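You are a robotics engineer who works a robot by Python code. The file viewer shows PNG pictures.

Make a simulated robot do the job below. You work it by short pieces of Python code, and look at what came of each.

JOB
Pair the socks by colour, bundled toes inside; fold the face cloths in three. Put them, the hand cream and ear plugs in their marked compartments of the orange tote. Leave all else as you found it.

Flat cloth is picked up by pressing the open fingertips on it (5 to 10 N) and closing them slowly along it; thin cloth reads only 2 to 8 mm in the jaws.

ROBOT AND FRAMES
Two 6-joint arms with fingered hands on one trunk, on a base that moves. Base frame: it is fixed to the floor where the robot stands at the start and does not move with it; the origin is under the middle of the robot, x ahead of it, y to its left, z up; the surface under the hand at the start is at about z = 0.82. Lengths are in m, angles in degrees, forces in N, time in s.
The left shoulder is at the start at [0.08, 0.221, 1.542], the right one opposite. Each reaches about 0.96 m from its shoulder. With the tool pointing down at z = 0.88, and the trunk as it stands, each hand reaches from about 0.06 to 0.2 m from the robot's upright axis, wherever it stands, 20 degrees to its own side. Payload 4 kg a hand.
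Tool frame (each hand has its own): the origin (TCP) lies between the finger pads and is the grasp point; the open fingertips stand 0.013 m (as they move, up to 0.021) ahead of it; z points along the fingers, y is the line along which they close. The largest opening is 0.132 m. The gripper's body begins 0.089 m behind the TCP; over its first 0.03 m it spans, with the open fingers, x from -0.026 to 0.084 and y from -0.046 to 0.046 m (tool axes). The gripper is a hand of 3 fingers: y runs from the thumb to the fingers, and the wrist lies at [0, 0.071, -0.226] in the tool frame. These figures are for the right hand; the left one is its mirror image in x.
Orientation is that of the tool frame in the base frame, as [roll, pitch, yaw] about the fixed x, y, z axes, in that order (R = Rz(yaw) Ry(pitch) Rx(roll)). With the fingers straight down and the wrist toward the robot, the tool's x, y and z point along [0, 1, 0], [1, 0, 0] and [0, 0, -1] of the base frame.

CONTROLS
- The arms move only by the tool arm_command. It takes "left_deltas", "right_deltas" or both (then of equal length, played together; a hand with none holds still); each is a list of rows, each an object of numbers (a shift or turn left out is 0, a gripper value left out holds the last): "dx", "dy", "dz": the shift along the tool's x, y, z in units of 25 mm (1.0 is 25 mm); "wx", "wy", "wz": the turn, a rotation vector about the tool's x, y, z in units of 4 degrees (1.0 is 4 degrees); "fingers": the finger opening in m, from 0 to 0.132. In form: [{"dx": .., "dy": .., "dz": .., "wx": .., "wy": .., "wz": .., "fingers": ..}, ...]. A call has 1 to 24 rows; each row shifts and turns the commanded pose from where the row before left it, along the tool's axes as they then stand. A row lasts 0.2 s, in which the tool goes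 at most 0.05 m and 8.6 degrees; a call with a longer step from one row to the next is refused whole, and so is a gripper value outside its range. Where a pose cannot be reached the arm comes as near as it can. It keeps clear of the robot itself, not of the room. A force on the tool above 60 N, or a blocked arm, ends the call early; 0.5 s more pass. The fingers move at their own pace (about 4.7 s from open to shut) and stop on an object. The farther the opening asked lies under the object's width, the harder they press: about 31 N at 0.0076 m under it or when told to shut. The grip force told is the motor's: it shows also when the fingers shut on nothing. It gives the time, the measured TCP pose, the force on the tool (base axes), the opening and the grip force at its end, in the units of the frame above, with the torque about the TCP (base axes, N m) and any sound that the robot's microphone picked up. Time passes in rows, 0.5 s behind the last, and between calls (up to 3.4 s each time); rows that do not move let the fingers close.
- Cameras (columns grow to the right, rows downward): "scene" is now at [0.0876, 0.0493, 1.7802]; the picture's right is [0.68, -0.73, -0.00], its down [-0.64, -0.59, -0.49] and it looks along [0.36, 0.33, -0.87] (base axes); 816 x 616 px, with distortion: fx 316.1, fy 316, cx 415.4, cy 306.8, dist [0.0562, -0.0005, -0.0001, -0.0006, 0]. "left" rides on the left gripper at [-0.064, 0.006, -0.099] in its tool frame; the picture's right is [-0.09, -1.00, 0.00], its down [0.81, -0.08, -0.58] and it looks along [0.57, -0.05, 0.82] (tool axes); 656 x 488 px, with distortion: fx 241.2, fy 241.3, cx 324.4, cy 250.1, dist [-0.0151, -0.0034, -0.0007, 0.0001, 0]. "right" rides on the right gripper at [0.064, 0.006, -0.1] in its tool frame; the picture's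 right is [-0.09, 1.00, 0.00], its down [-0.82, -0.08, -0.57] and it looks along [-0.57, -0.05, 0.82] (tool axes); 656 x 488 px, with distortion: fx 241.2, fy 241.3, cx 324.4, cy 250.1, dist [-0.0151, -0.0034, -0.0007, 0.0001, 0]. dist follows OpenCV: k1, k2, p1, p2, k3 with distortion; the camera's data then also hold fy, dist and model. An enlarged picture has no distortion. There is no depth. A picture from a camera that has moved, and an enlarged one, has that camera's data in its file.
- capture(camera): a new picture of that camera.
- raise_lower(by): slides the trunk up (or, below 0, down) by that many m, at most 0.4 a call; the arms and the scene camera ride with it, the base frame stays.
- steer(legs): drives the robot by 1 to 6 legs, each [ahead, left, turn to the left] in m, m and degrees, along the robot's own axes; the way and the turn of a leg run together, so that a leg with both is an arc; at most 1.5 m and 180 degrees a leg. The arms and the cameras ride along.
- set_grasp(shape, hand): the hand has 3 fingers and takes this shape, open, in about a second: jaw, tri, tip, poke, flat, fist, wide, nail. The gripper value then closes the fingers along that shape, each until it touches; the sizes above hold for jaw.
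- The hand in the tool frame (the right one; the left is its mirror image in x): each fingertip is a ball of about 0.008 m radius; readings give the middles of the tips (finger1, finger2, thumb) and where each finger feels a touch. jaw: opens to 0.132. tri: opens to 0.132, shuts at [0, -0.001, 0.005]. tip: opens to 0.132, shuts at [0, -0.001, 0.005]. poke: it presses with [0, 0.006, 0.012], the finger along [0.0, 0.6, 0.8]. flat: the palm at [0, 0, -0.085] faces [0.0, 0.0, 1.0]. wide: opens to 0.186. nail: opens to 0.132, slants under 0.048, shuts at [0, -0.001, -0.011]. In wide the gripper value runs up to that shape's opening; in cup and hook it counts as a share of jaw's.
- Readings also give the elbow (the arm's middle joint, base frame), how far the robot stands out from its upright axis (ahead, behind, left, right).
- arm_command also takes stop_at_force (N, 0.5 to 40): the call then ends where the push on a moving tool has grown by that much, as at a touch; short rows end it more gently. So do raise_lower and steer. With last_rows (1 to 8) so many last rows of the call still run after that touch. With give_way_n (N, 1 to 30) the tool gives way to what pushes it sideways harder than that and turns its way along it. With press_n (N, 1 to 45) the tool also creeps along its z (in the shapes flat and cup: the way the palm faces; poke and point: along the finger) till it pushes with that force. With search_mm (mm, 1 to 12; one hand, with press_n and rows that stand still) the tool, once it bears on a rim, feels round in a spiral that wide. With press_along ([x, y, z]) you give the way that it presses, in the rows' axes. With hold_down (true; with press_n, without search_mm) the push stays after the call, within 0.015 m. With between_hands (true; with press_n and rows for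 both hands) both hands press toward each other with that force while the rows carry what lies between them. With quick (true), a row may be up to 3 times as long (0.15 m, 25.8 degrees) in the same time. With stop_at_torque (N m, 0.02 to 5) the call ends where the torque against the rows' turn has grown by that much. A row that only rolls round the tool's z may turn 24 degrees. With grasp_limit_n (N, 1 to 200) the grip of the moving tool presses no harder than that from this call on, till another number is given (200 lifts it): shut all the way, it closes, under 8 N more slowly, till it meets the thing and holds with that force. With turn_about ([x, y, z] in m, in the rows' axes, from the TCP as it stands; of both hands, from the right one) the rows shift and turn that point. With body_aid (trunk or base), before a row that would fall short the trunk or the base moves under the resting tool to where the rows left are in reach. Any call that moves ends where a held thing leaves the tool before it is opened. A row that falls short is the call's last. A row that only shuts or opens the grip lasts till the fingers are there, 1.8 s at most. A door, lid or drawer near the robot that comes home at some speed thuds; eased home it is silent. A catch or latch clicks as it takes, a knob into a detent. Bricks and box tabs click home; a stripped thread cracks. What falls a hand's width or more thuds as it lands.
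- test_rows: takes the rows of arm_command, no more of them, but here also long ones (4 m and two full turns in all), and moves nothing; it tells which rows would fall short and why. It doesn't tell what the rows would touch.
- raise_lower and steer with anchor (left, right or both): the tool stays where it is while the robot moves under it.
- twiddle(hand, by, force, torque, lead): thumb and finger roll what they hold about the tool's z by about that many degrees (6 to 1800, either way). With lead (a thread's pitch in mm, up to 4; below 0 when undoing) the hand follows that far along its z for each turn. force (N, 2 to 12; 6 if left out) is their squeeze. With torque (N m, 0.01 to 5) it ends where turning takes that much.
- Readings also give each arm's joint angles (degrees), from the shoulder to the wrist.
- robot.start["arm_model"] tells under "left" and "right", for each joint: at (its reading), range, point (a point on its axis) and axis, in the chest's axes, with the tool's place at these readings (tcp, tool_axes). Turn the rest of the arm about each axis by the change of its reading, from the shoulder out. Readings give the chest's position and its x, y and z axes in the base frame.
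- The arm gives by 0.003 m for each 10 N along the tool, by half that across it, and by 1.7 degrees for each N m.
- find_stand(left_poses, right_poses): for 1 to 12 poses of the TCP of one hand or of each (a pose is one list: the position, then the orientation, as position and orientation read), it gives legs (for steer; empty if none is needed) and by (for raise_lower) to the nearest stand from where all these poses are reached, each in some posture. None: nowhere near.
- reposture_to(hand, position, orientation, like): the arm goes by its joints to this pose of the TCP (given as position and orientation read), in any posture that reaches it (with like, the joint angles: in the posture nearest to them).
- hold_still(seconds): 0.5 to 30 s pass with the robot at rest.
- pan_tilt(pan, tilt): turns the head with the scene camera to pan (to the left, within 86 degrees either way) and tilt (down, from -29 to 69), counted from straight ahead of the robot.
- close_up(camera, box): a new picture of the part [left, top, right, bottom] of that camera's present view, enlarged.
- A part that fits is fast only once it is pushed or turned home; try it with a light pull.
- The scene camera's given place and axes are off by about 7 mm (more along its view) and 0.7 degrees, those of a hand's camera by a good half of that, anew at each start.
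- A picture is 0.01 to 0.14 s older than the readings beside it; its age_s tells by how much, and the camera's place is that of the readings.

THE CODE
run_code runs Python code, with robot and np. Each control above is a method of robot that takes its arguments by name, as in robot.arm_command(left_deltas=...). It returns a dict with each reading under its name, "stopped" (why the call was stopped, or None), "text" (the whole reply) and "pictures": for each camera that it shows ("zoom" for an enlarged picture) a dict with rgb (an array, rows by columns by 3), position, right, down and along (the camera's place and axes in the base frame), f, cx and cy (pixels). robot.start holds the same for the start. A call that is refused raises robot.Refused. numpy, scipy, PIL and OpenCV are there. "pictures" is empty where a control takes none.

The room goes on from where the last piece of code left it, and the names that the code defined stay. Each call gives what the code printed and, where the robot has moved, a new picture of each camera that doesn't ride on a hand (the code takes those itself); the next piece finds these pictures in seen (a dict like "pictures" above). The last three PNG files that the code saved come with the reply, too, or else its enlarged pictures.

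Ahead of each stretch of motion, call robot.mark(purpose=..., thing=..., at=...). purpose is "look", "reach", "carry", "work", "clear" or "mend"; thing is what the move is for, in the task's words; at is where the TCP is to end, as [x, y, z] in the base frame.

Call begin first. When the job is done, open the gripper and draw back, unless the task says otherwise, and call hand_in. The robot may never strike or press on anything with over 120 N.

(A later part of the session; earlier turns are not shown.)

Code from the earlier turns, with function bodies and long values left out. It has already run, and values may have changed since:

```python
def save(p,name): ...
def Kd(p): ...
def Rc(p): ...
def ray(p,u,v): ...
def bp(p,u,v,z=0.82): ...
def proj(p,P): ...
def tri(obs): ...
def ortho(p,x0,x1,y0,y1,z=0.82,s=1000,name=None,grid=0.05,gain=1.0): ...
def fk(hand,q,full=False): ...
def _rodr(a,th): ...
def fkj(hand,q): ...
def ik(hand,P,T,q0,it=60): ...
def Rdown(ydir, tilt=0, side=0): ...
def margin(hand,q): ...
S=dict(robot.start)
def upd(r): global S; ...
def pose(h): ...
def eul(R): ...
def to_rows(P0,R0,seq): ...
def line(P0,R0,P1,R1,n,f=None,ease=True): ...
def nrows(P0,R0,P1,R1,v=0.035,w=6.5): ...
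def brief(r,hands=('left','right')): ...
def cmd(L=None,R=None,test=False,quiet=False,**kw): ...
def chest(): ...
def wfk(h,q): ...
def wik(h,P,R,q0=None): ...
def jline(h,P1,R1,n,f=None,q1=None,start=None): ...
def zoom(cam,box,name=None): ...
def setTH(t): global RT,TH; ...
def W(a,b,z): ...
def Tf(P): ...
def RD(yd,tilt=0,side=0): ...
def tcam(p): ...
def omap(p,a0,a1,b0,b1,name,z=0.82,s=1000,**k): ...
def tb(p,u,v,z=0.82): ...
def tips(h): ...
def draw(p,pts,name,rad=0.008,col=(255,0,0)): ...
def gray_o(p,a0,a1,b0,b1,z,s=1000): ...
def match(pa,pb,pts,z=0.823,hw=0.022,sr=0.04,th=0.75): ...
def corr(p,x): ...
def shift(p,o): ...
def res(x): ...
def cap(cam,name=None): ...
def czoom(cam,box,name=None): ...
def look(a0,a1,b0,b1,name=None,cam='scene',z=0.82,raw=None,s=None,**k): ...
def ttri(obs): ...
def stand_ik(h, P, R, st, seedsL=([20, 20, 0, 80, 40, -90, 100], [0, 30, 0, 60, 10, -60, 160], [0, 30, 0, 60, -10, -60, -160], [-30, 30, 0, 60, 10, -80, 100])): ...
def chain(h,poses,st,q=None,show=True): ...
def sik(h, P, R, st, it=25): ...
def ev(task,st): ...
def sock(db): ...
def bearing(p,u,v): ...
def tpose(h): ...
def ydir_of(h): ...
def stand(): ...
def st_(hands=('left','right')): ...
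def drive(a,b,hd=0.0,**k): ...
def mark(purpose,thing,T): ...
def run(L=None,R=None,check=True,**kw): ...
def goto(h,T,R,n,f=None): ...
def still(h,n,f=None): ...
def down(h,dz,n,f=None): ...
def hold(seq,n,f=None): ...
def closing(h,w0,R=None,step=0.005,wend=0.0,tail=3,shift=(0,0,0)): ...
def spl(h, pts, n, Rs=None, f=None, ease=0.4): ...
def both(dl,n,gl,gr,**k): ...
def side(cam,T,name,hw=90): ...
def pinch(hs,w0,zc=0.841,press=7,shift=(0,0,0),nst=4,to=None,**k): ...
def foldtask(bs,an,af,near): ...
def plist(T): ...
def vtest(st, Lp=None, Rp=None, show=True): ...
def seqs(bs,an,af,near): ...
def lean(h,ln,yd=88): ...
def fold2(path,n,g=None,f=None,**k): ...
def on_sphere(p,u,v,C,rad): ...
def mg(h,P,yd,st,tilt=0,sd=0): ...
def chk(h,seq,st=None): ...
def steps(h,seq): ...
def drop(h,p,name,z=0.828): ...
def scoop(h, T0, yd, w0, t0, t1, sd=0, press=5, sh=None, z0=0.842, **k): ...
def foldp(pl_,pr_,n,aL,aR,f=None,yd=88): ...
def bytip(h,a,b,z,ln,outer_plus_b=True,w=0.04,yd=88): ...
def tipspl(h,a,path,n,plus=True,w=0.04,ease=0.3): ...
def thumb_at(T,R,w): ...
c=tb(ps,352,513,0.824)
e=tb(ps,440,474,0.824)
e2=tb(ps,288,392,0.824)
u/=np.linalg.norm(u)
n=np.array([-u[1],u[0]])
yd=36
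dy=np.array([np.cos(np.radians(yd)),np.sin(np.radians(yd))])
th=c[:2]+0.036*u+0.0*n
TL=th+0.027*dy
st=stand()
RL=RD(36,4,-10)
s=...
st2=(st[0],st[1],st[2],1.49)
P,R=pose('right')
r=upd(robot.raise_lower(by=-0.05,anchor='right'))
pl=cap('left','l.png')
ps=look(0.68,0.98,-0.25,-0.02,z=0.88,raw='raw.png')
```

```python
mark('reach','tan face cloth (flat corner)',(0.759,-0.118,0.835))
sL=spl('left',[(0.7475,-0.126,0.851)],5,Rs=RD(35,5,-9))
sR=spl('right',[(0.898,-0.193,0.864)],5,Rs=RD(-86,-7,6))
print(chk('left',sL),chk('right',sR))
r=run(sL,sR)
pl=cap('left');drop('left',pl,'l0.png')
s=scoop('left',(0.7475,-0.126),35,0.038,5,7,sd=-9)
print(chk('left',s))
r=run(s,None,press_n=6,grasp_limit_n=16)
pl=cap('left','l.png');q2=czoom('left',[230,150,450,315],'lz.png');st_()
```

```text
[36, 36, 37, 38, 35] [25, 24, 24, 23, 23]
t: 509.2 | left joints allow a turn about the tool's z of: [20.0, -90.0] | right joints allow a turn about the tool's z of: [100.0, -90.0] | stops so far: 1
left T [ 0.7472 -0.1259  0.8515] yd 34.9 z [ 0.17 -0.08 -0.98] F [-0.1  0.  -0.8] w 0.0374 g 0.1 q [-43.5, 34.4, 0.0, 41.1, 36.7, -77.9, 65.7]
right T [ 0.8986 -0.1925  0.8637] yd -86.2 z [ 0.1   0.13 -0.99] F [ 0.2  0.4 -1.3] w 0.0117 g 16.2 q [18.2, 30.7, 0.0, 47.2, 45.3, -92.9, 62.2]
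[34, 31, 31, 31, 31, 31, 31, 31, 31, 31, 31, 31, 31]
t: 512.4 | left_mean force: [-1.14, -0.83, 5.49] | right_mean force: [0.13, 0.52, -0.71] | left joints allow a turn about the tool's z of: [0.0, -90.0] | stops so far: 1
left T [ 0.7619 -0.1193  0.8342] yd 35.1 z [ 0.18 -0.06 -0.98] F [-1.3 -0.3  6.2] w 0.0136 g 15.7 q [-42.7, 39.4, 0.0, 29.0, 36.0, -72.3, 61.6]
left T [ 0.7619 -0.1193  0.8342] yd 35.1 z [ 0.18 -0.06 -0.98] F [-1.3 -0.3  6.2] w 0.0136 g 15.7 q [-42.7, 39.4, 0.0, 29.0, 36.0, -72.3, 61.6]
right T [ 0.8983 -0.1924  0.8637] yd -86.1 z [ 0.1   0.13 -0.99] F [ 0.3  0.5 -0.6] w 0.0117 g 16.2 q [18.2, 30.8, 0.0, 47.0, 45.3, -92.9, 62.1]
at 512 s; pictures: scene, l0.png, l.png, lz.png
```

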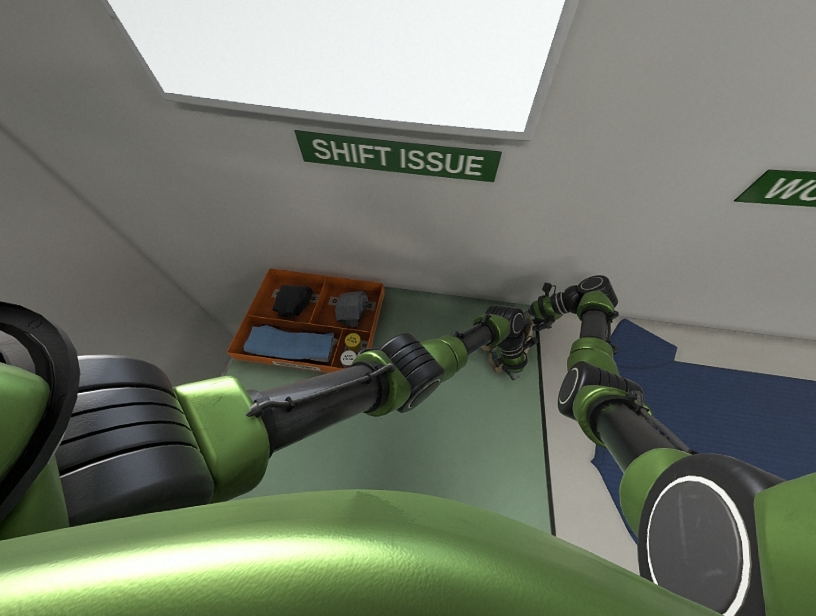

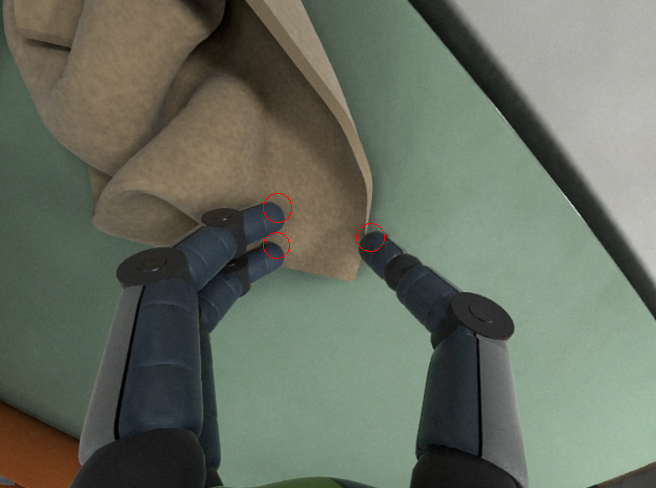

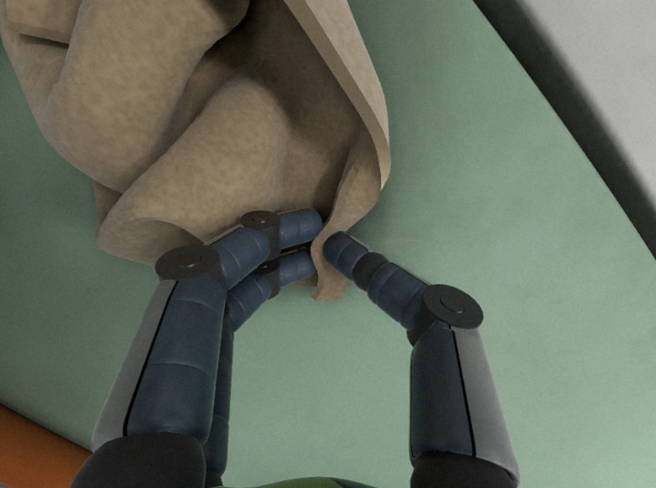

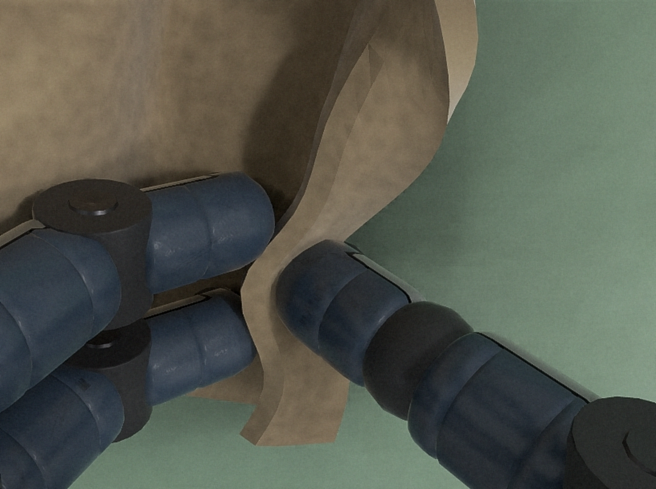

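```python
mark('carry','tan face cloth (spread)',(0.62,0.09,1.085))
r=upd(robot.raise_lower(by=0.05));print(r['stopped'],stand())
sL=spl('left',[(0.722,-0.097,0.96),(0.668,-0.025,1.045),(0.62,0.09,1.085)],16,Rs=[RD(52,8,-11),RD(70,8,-11),RD(83,8,-10)])
sR=spl('right',[(0.885,-0.15,0.975),(0.843,-0.05,1.05),(0.798,0.085,1.085)],16,Rs=[RD(-90,-8,8),RD(-92,-8,9),RD(-90,-8,9)])
print(chk('left',sL),chk('right',sR),steps('left',sL),steps('right',sR))
print([round(float(np.linalg.norm(a[0]-b[0])),3) for a,b in zip(sL,sR)])
r=run(sL,sR)
pl=cap('left','l.png');pr=cap('right','r.png')
p=look(0.53,0.9,-0.08,0.26,z=0.93,raw='raw.png')
```

```text
None (np.float64(0.2753), np.float64(0.1023), 0.1, 1.5417)
[36, 38, 36, 35, 34, 32, 30, 28, 26, 25, 23, 22, 21, 20, 19, 18] [21, 20, 19, 18, 17, 17, 16, 17, 17, 18, 19, 19, 20, 21, 23, 24] (np.float64(0.027), np.float64(4.1)) (np.float64(0.027), np.float64(1.3))
[0.16, 0.161, 0.163, 0.165, 0.167, 0.168, 0.169, 0.17, 0.171, 0.173, 0.174, 0.176, 0.176, 0.177, 0.178, 0.178]
t: 518.4 | left joints allow a turn about the tool's z of: [30.0, -40.0] | right joints allow a turn about the tool's z of: [50.0, -30.0] | stops so far: 1
left T [0.6175 0.0921 1.0845] yd 82.7 z [ 0.19  0.11 -0.97] F [-0.3 -0.5 -0.7] w 0.0026 g 7.2 q [-39.6, -8.4, 0.0, 130.5, 22.3, -96.1, 125.5]
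right T [0.796  0.0861 1.0856] yd -89.9 z [ 0.15  0.14 -0.98] F [ 0.7 -0.3 -1.6] w 0.0115 g 16.0 q [-14.2, 8.7, 0.0, 108.1, 43.9, -91.6, 113.1]
at 520 s; pictures: scene, l.png, r.png, raw.png
```

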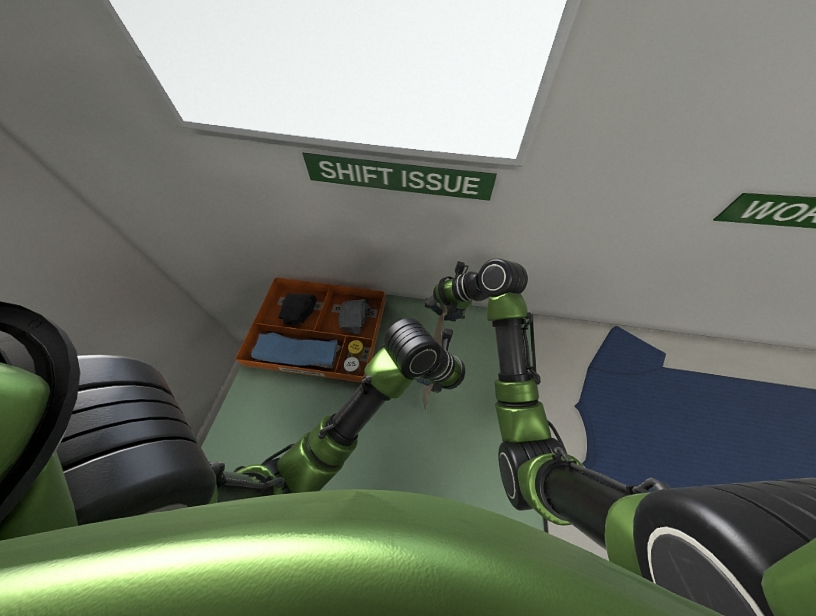

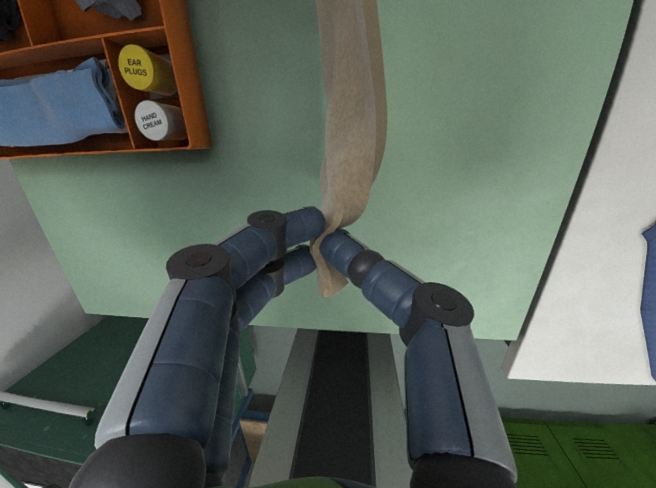

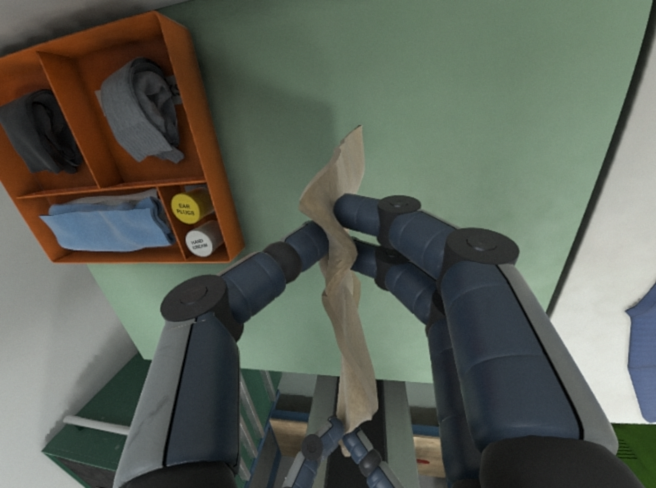

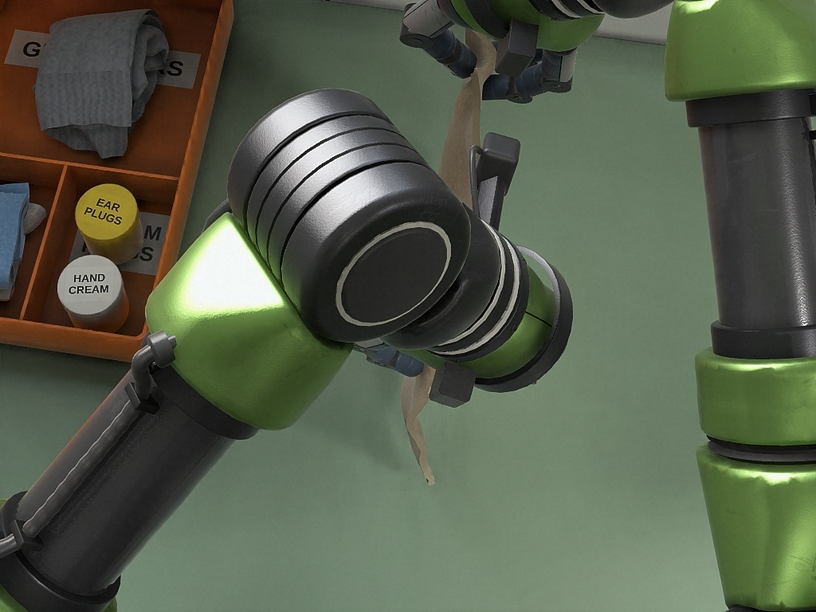

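```python
for z in (0.83,0.845,0.86): print(z,tb(p,432,485,z).round(3),tb(pr,361,126,z).round(3))
q2=czoom('left',[260,160,420,300],'lz.png')
```

```text
0.83 [0.606 0.075 0.83 ] [0.841 0.075 0.83 ]
0.845 [0.602 0.076 0.845] [0.841 0.075 0.845]
0.86 [0.599 0.076 0.86 ] [0.841 0.075 0.86 ]
at 522 s; pictures: lz.png
```

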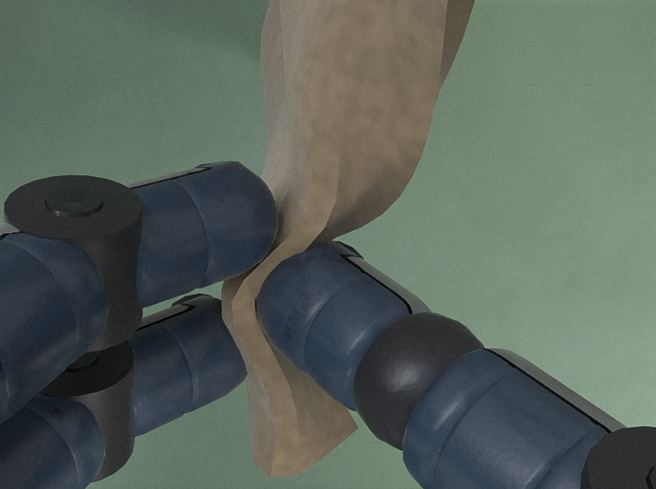

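```python
aL,aR=0.574,0.756
mark('carry','tan face cloth (spread)',(aL,-0.012,0.853))
sL=spl('left',[(0.592,0.185,1.085),(aL,0.24,1.068)],9,Rs=[RD(86,10,-9),RD(88,12,-6)])
sR=spl('right',[(0.773,0.183,1.085),(aR,0.24,1.068)],9,Rs=[RD(-89,-10,8),RD(-88,-12,6)])
print(chk('left',sL),chk('right',sR))
r=run(sL,sR)
if S['left_width']>0.001 and not r['stopped']:
    sL=spl('left',[(aL,0.205,1.044),(aL,0.12,0.957),(aL,0.04,0.88),(aL,-0.014,0.853)],20,Rs=[RD(88,14,-5),RD(88,16,-2),RD(88,14),RD(88,10)])
    sR=spl('right',[(aR,0.206,1.042),(aR,0.123,0.955),(aR,0.043,0.88),(aR,-0.010,0.855)],20,Rs=[RD(-88,-16,5),RD(-88,-20,2),RD(-88,-20),RD(-88,-16)])
    print(chk('left',sL),chk('right',sR))
    r=run(sL,sR)
pl=cap('left','l.png');pr=cap('right','r.png')
p=look(0.48,0.88,-0.1,0.32,name='o.png',z=0.823,gain=1.3)
```

```text
[16, 14, 12, 10, 8, 7, 7, 7, 7] [25, 26, 27, 29, 31, 32, 34, 36, 37]
t: 524.6 | left joints allow a turn about the tool's z of: [10.0, -50.0] | right joints allow a turn about the tool's z of: [40.0, -60.0] | stops so far: 1
left T [0.5738 0.24   1.0681] yd 88.0 z [ 0.11  0.21 -0.97] F [ 0.1  0.2 -1. ] w 0.0027 g 7.0 q [-17.5, -24.3, 0.0, 140.8, 26.0, -102.1, 111.4]
right T [0.7557 0.2394 1.0676] yd -87.8 z [ 0.1   0.21 -0.97] F [ 0.6 -0.2 -0.9] w 0.0115 g 15.9 q [-32.5, 12.3, 0.0, 99.2, 40.5, -77.8, 122.2]
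[8, 10, 12, 14, 16, 19, 23, 26, 30, 32, 35, 38, 39, 38, 37, 37, 37, 37, 37, 37] [38, 38, 38, 38, 38, 38, 38, 37, 37, 36, 35, 34, 34, 33, 32, 31, 31, 30, 30, 29]
t: 530.2 | left joints allow a turn about the tool's z of: [80.0, -20.0] | right joints allow a turn about the tool's z of: [80.0, -150.0] | stops so far: 1
left T [ 0.575  -0.0158  0.8539] yd 88.0 z [ 0.01  0.17 -0.99] F [ 0.2 -0.3 -0.8] w 0.0029 g 7.0 q [-54.6, 0.5, 0.0, 82.6, 20.5, -60.0, 135.7]
right T [ 0.7555 -0.0109  0.8541] yd -88.2 z [-0.01  0.27 -0.96] F [ 0.4  0.5 -0.1] w 0.0094 g 16.0 q [3.1, 6.6, 0.0, 69.2, 55.8, -85.9, 75.5]
at 530 s; pictures: scene, l.png, r.png, o.png
```

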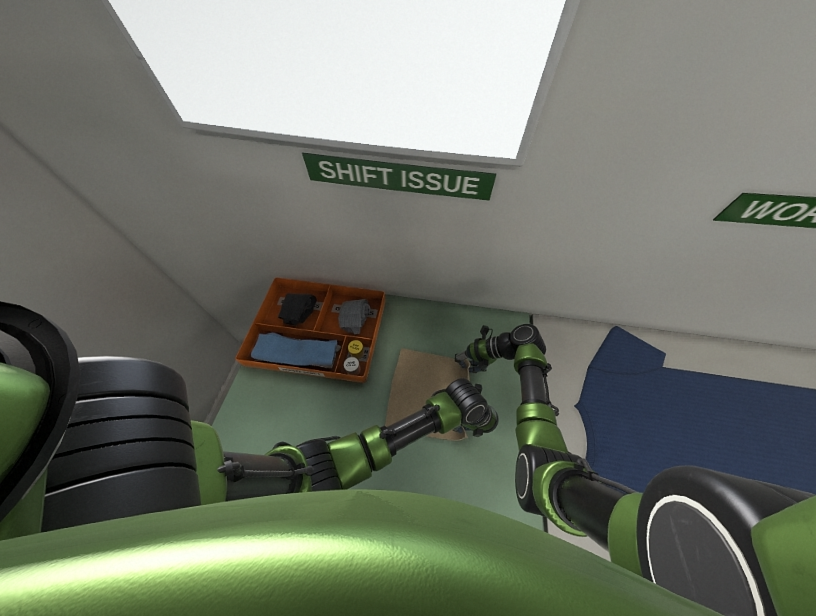

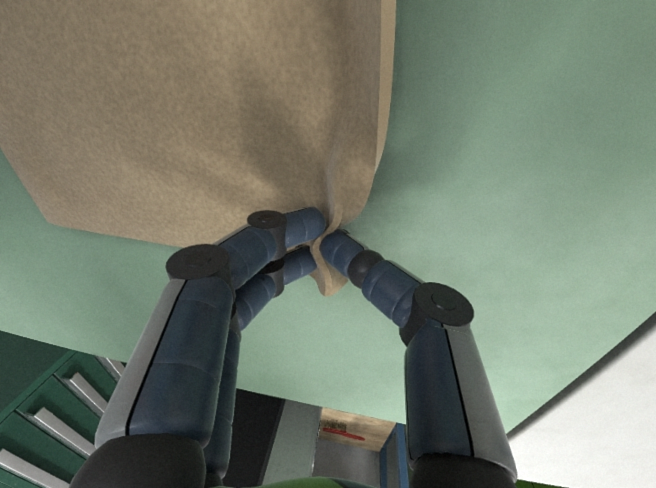

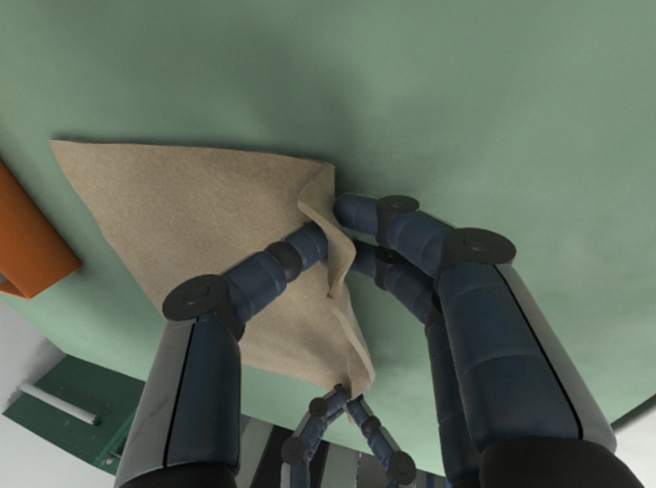

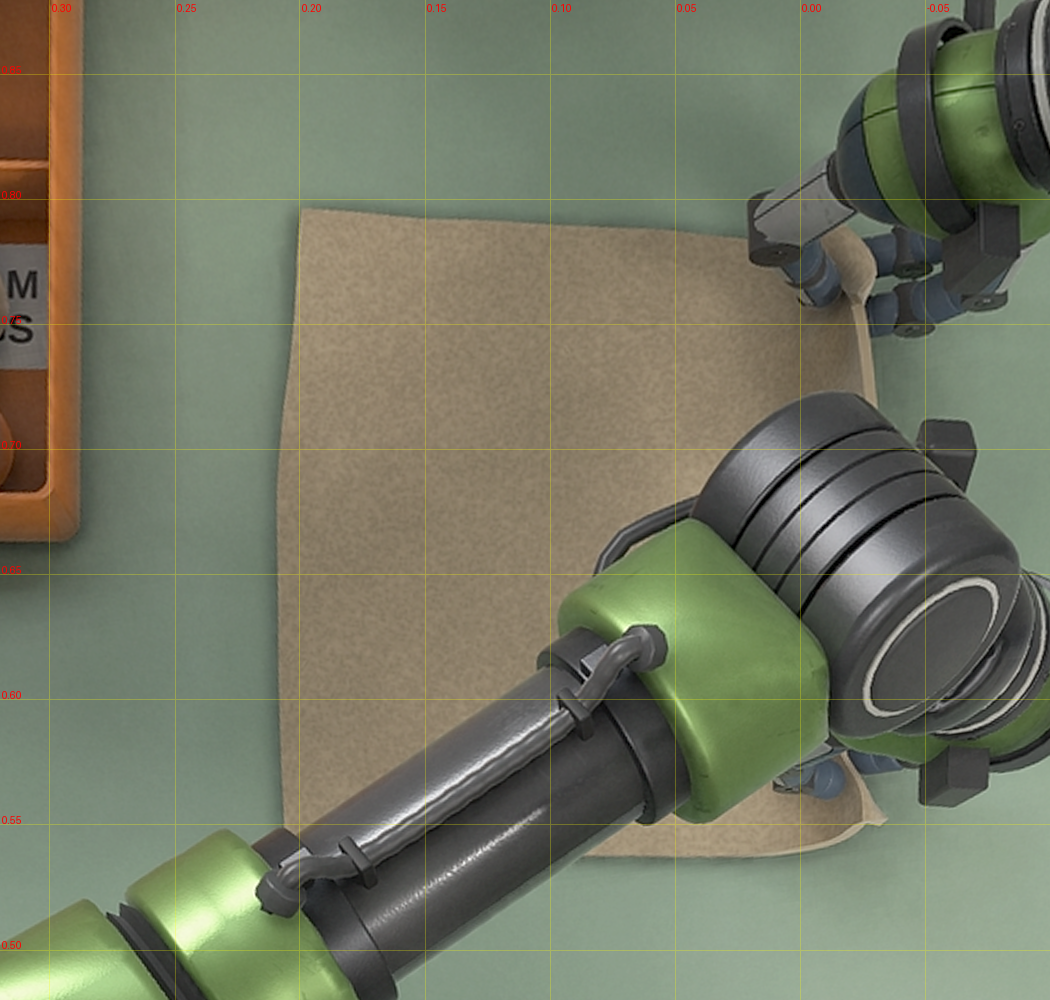

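```python
print(tb(pl,50,222,0.823).round(3))
mark('work','tan face cloth (first fold)',(0.576,0.082,0.86))
sL,sR=foldp([(-0.004,0.874,1),(0.045,0.90,-16),(0.09,0.892,-29),(0.087,0.872,-34),(0.082,0.86,-35)],
            [(0.0,0.874,4),(0.042,0.898,-14),(0.080,0.891,-28),(0.077,0.872,-34),(0.072,0.86,-35)],15,0.576,0.762)
print(chk('left',sL),chk('right',sR),steps('left',sL),steps('right',sR))
r=run(sL,sR)
pl=cap('left','l.png');pr=cap('right','r.png')
p=look(0.48,0.88,-0.1,0.32,name='o.png',z=0.823,gain=1.3)
```

```text
[0.543 0.206 0.823]
[39, 42, 45, 49, 51, 48, 47, 47, 48, 46, 43, 41, 40, 40, 41] [30, 31, 32, 32, 33, 33, 33, 34, 34, 35, 36, 37, 38, 40, 41] (np.float64(0.016), np.float64(3.8)) (np.float64(0.014), np.float64(4.5))
t: 534.3 | left joints allow a turn about the tool's z of: [270.0, -60.0] | right joints allow a turn about the tool's z of: [40.0, -50.0] | stops so far: 1
left T [0.5763 0.0829 0.8599] yd 88.0 z [-0.02 -0.57 -0.82] F [-0.   0.4 -2.1] w 0.0021 g 7.2 q [-13.3, -16.4, 0.0, 83.8, 79.9, -74.0, 70.3]
right T [0.761  0.0728 0.8603] yd -87.7 z [ 0.02 -0.57 -0.82] F [0.7 1.  0.2] w 0.0074 g 16.2 q [-33.1, 18.4, 0.0, 59.1, 4.6, -75.0, 119.8]
at 534 s; pictures: scene, l.png, r.png, o.png
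```

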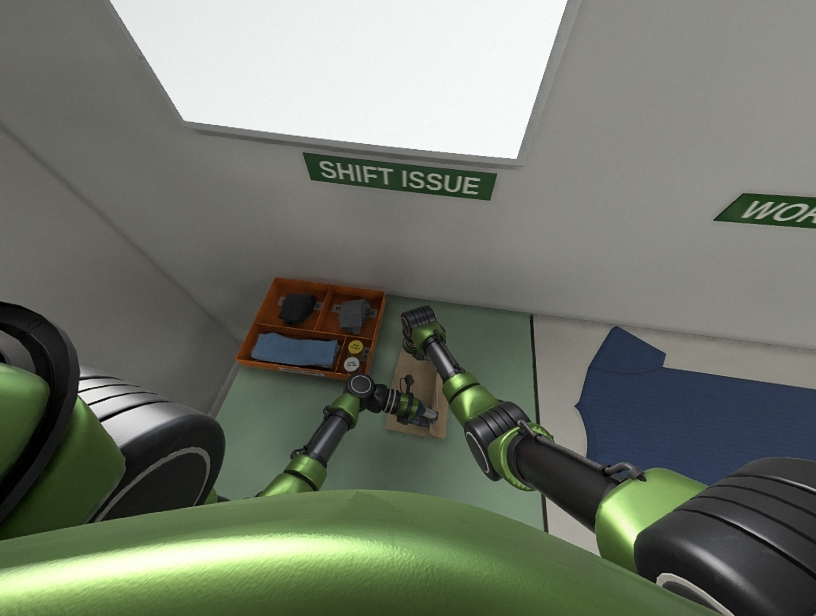

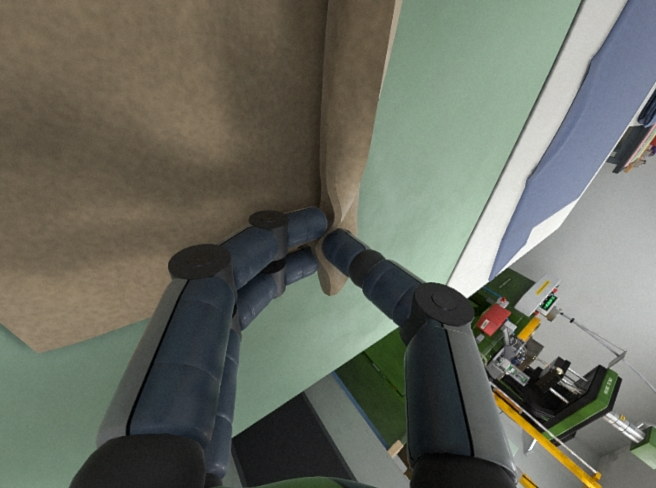

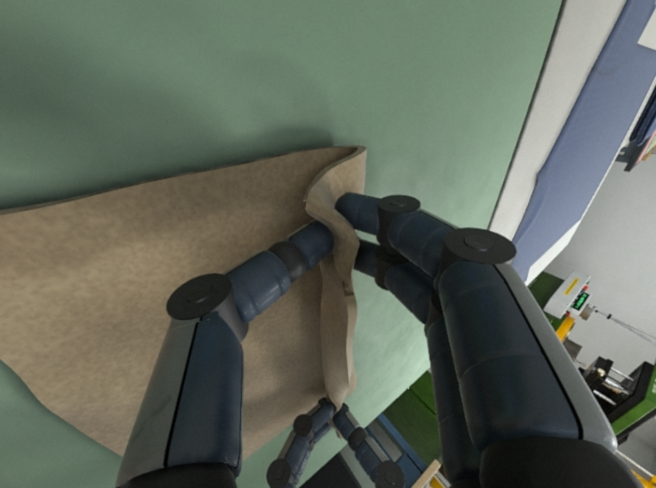

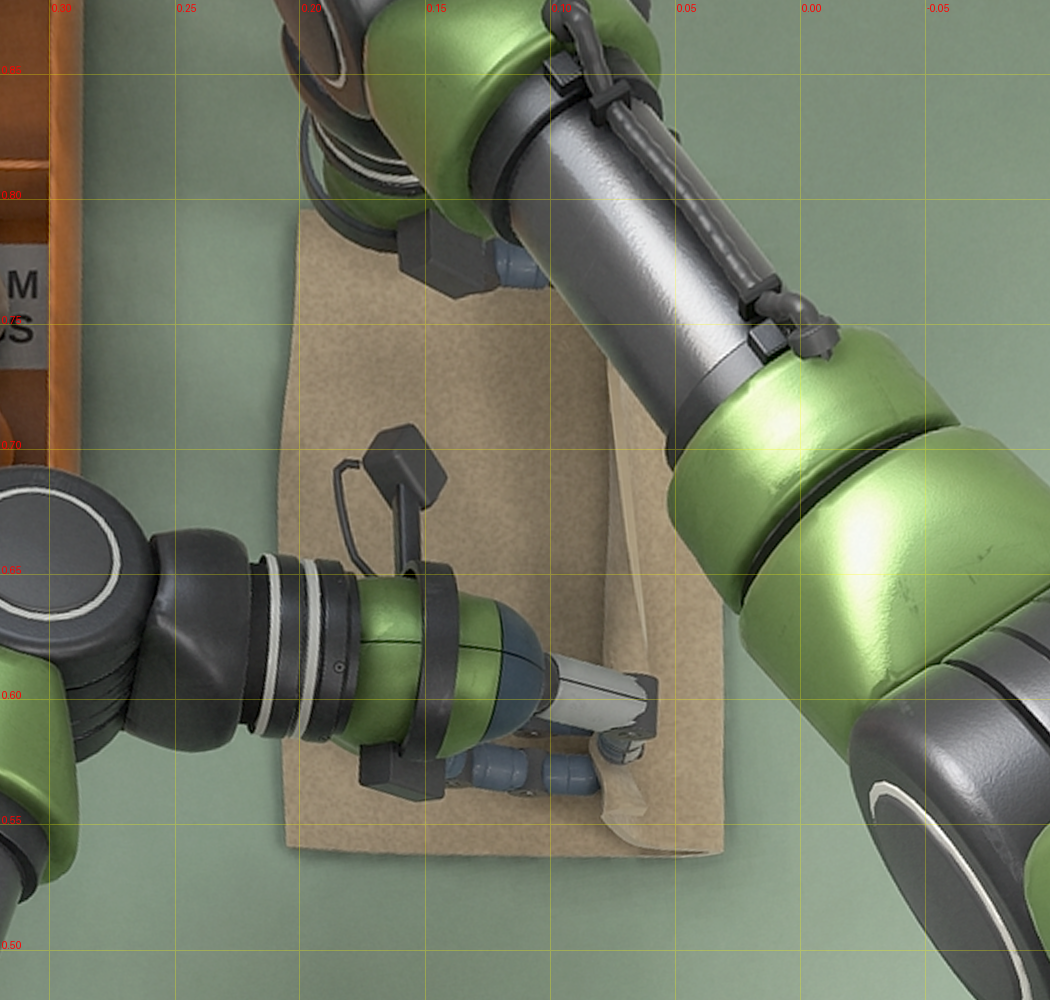

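```python
print(tb(pr,365,150,0.828).round(3))
mark('work','tan face cloth (first fold)',(0.576,0.10,0.856))
G={h:tpose(h)[0] for h in('left','right')}
r=fold2([(0.018,0.856,-30)],6,G,f=0.04,grasp_limit_n=200)
pl=cap('left','l.png');pr=cap('right','r.png')
p=look(0.48,0.88,-0.1,0.32,name='o.png',z=0.823,gain=1.3)
```

```text
[0.788 0.021 0.828]
t: 536.0 | left joints allow a turn about the tool's z of: [270.0, -60.0] | right joints allow a turn about the tool's z of: [40.0, -50.0] | stops so far: 1
left T [0.5757 0.1007 0.8564] yd 88.1 z [-0.02 -0.5  -0.86] F [ 0.1 -0.  -1.8] w 0.0392 g 0.1 q [-12.0, -17.5, 0.0, 86.7, 74.5, -74.2, 73.1]
right T [0.7614 0.0898 0.8562] yd -87.7 z [ 0.02 -0.5  -0.86] F [0.4 0.2 0. ] w 0.0406 g 0.0 q [-32.9, 18.2, 0.0, 59.5, 8.8, -72.8, 118.5]
at 536 s; pictures: scene, l.png, r.png, o.png
```

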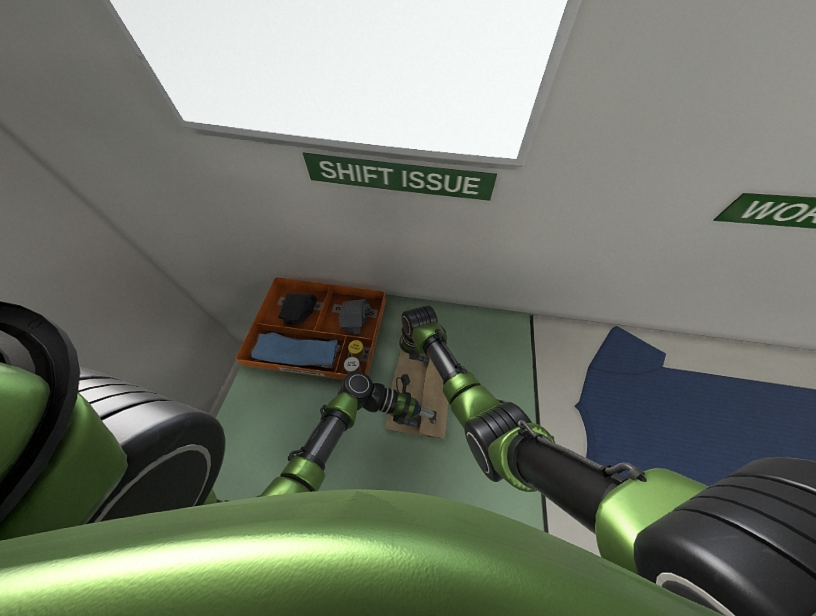

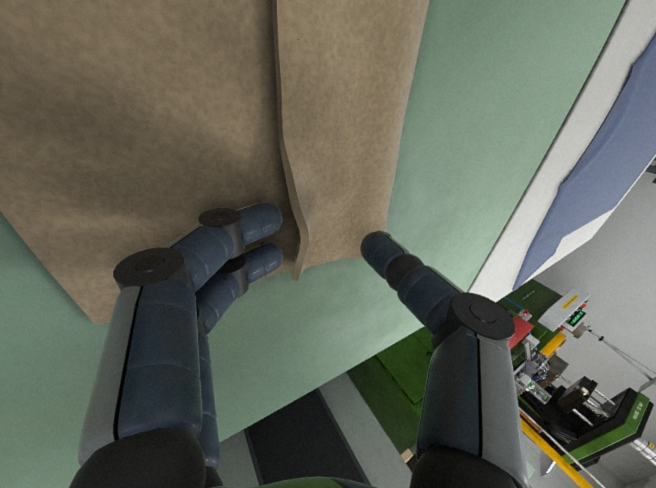

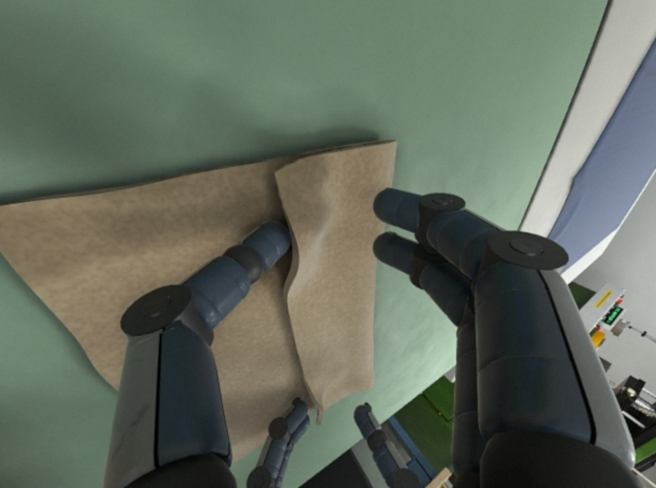

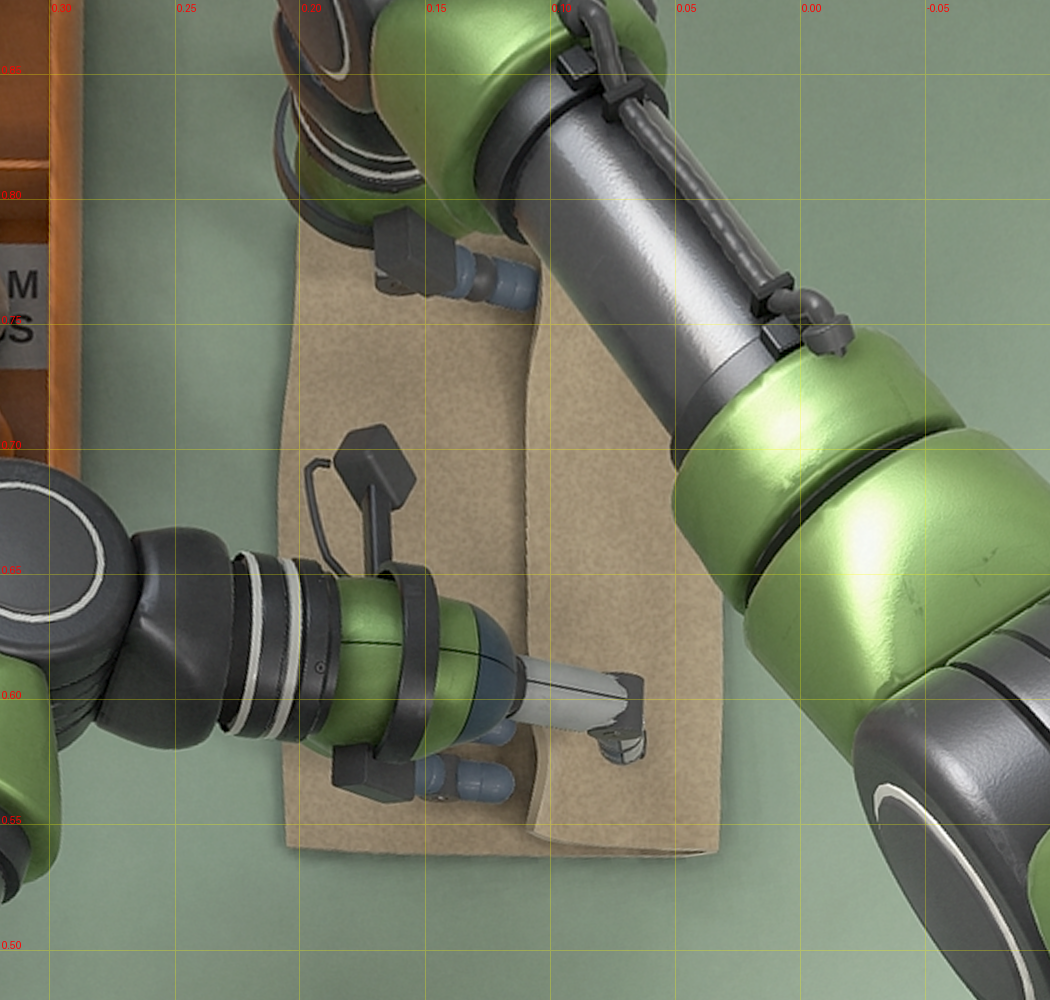

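```python
mark('work','tan face cloth (second fold)',(0.574,0.178,0.856))
sL=spl('left',[(0.575,0.113,0.857),(0.575,0.14,0.859),(0.574,0.163,0.859),(0.574,0.178,0.856)],10,Rs=[lean('left',l) for l in(-27,-19,-10,-3)])
sR=spl('right',[(0.762,0.103,0.857),(0.762,0.132,0.859),(0.762,0.157,0.859),(0.762,0.173,0.856)],10,Rs=[lean('right',l) for l in(-27,-19,-10,-3)])
print(chk('left',sL),chk('right',sR),steps('left',sL),steps('right',sR))
r=run(sL,sR)
pl=cap('left');pr=cap('right');drop('left',pl,'l.png');drop('right',pr,'r.png')
p=look(0.48,0.88,-0.1,0.32,name='o.png',z=0.823,gain=1.3)
```

```text
[40, 40, 40, 40, 40, 40, 41, 41, 42, 42] [43, 44, 44, 45, 46, 47, 48, 49, 50, 51] (np.float64(0.009), np.float64(3.6)) (np.float64(0.01), np.float64(3.5))
t: 538.6 | left joints allow a turn about the tool's z of: [80.0, -50.0] | right joints allow a turn about the tool's z of: [50.0, -80.0] | stops so far: 1
left T [0.5743 0.1776 0.8557] yd 88.1 z [-0.   -0.05 -1.  ] F [-0.1 -0.3 -1.2] w 0.0392 g 0.0 q [-16.0, -21.2, 0.0, 100.5, 43.9, -72.6, 92.8]
right T [0.7621 0.1735 0.8562] yd -88.4 z [ 0.01 -0.05 -1.  ] F [ 0.2 -0.   0.1] w 0.0406 g 0.1 q [-29.7, 16.0, 0.0, 62.4, 36.4, -63.6, 105.7]
at 539 s; pictures: scene, l.png, r.png, o.png
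```

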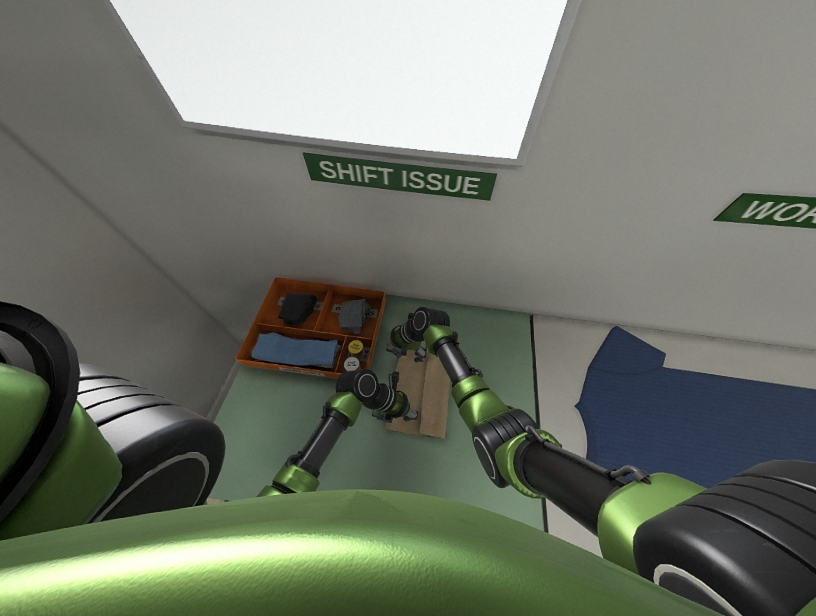

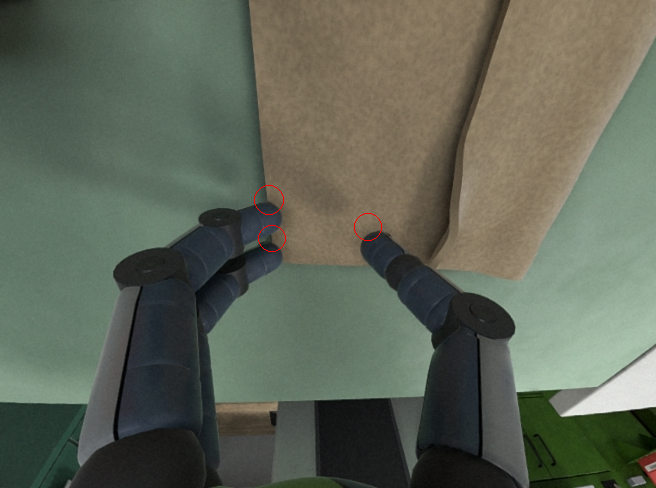

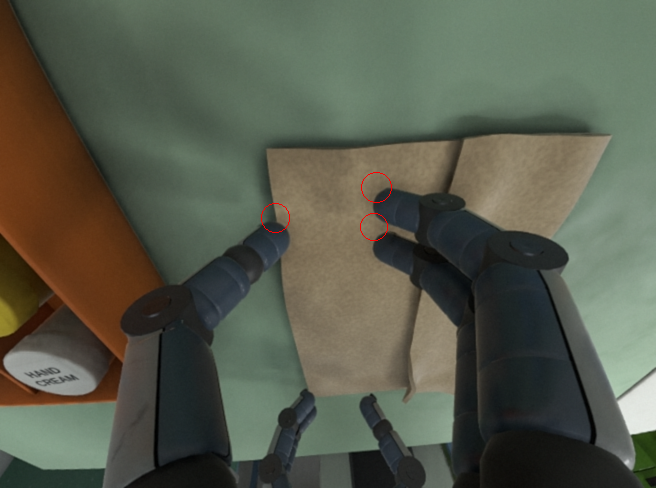

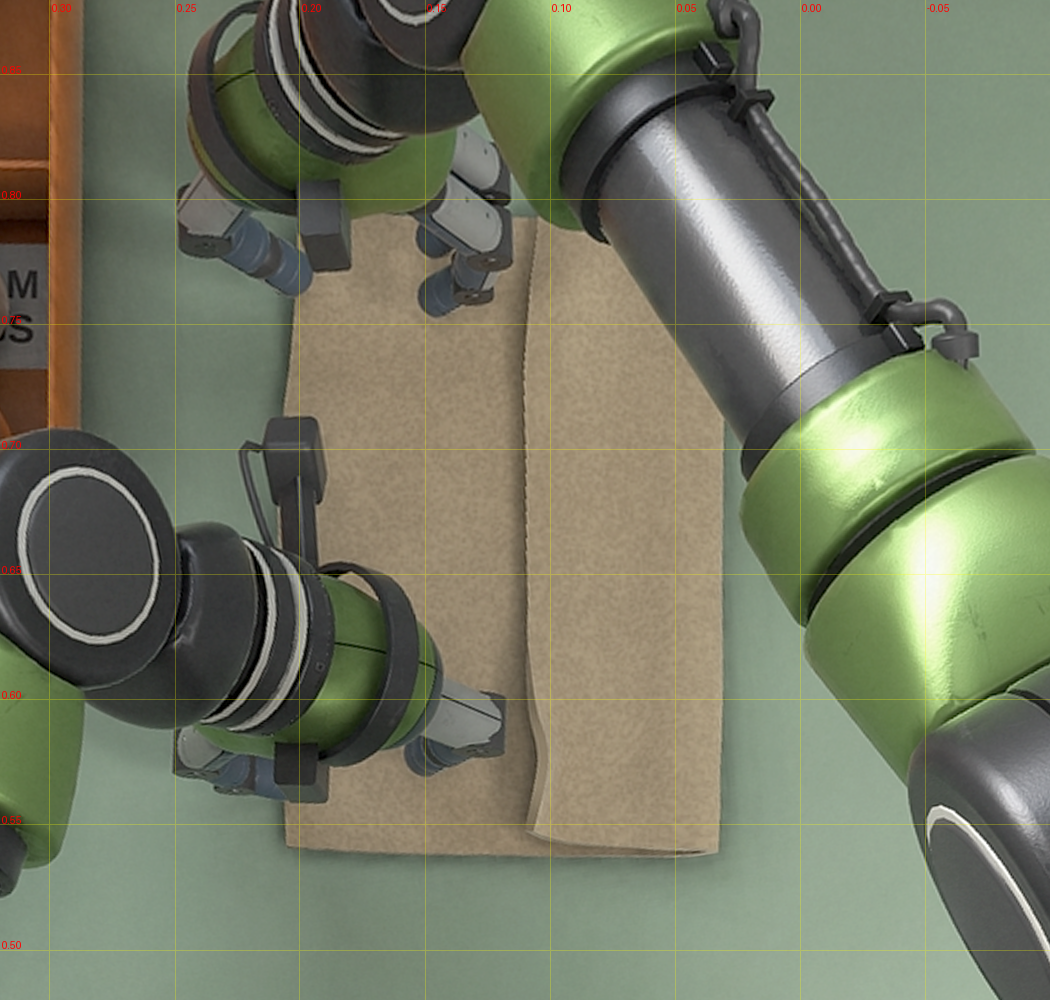

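```python
mark('work','tan face cloth (second fold)',(0.575,0.171,0.836))
seq={}
for h,(a,b) in (('left',(0.575,0.1815)),('right',(0.762,0.1775))):
    P,R=pose(h);P1=W(a,b,0.842)
    s=hold(line(P,R,P1,R,3,0.031,ease=False),4,0.031)
    ws=[0.026,0.021,0.016,0.012]
    s+=[(P1+W(0,-0.012,0)*(i+1)/len(ws),R,w) for i,w in enumerate(ws)]
    seq[h]=hold(s,2,0.0)
r=run(seq['left'],seq['right'],press_n=6,grasp_limit_n=16)
pl=cap('left','l.png');pr=cap('right','r.png')
p=look(0.48,0.88,-0.1,0.32,name='o.png',z=0.823,gain=1.3)
```

```text
t: 542.1 | left_mean force: [-0.75, 2.06, 6.43] | right_mean force: [-1.86, 0.8, 7.22] | left joints allow a turn about the tool's z of: [100.0, -50.0] | right joints allow a turn about the tool's z of: [50.0, -60.0] | stops so far: 1
left T [0.575  0.1689 0.835 ] yd 88.1 z [ 0.   -0.05 -1.  ] F [-0.5  2.2  7. ] w 0.011 g 15.8 q [-18.0, -19.6, 0.0, 95.7, 44.6, -68.9, 91.8]
right T [0.7627 0.1658 0.8343] yd -88.5 z [ 0.01 -0.05 -1.  ] F [-1.9  1.2  7.5] w 0.0112 g 16.4 q [-28.8, 17.1, 0.0, 56.8, 38.0, -60.5, 101.8]
at 542 s; pictures: scene, l.png, r.png, o.png
```

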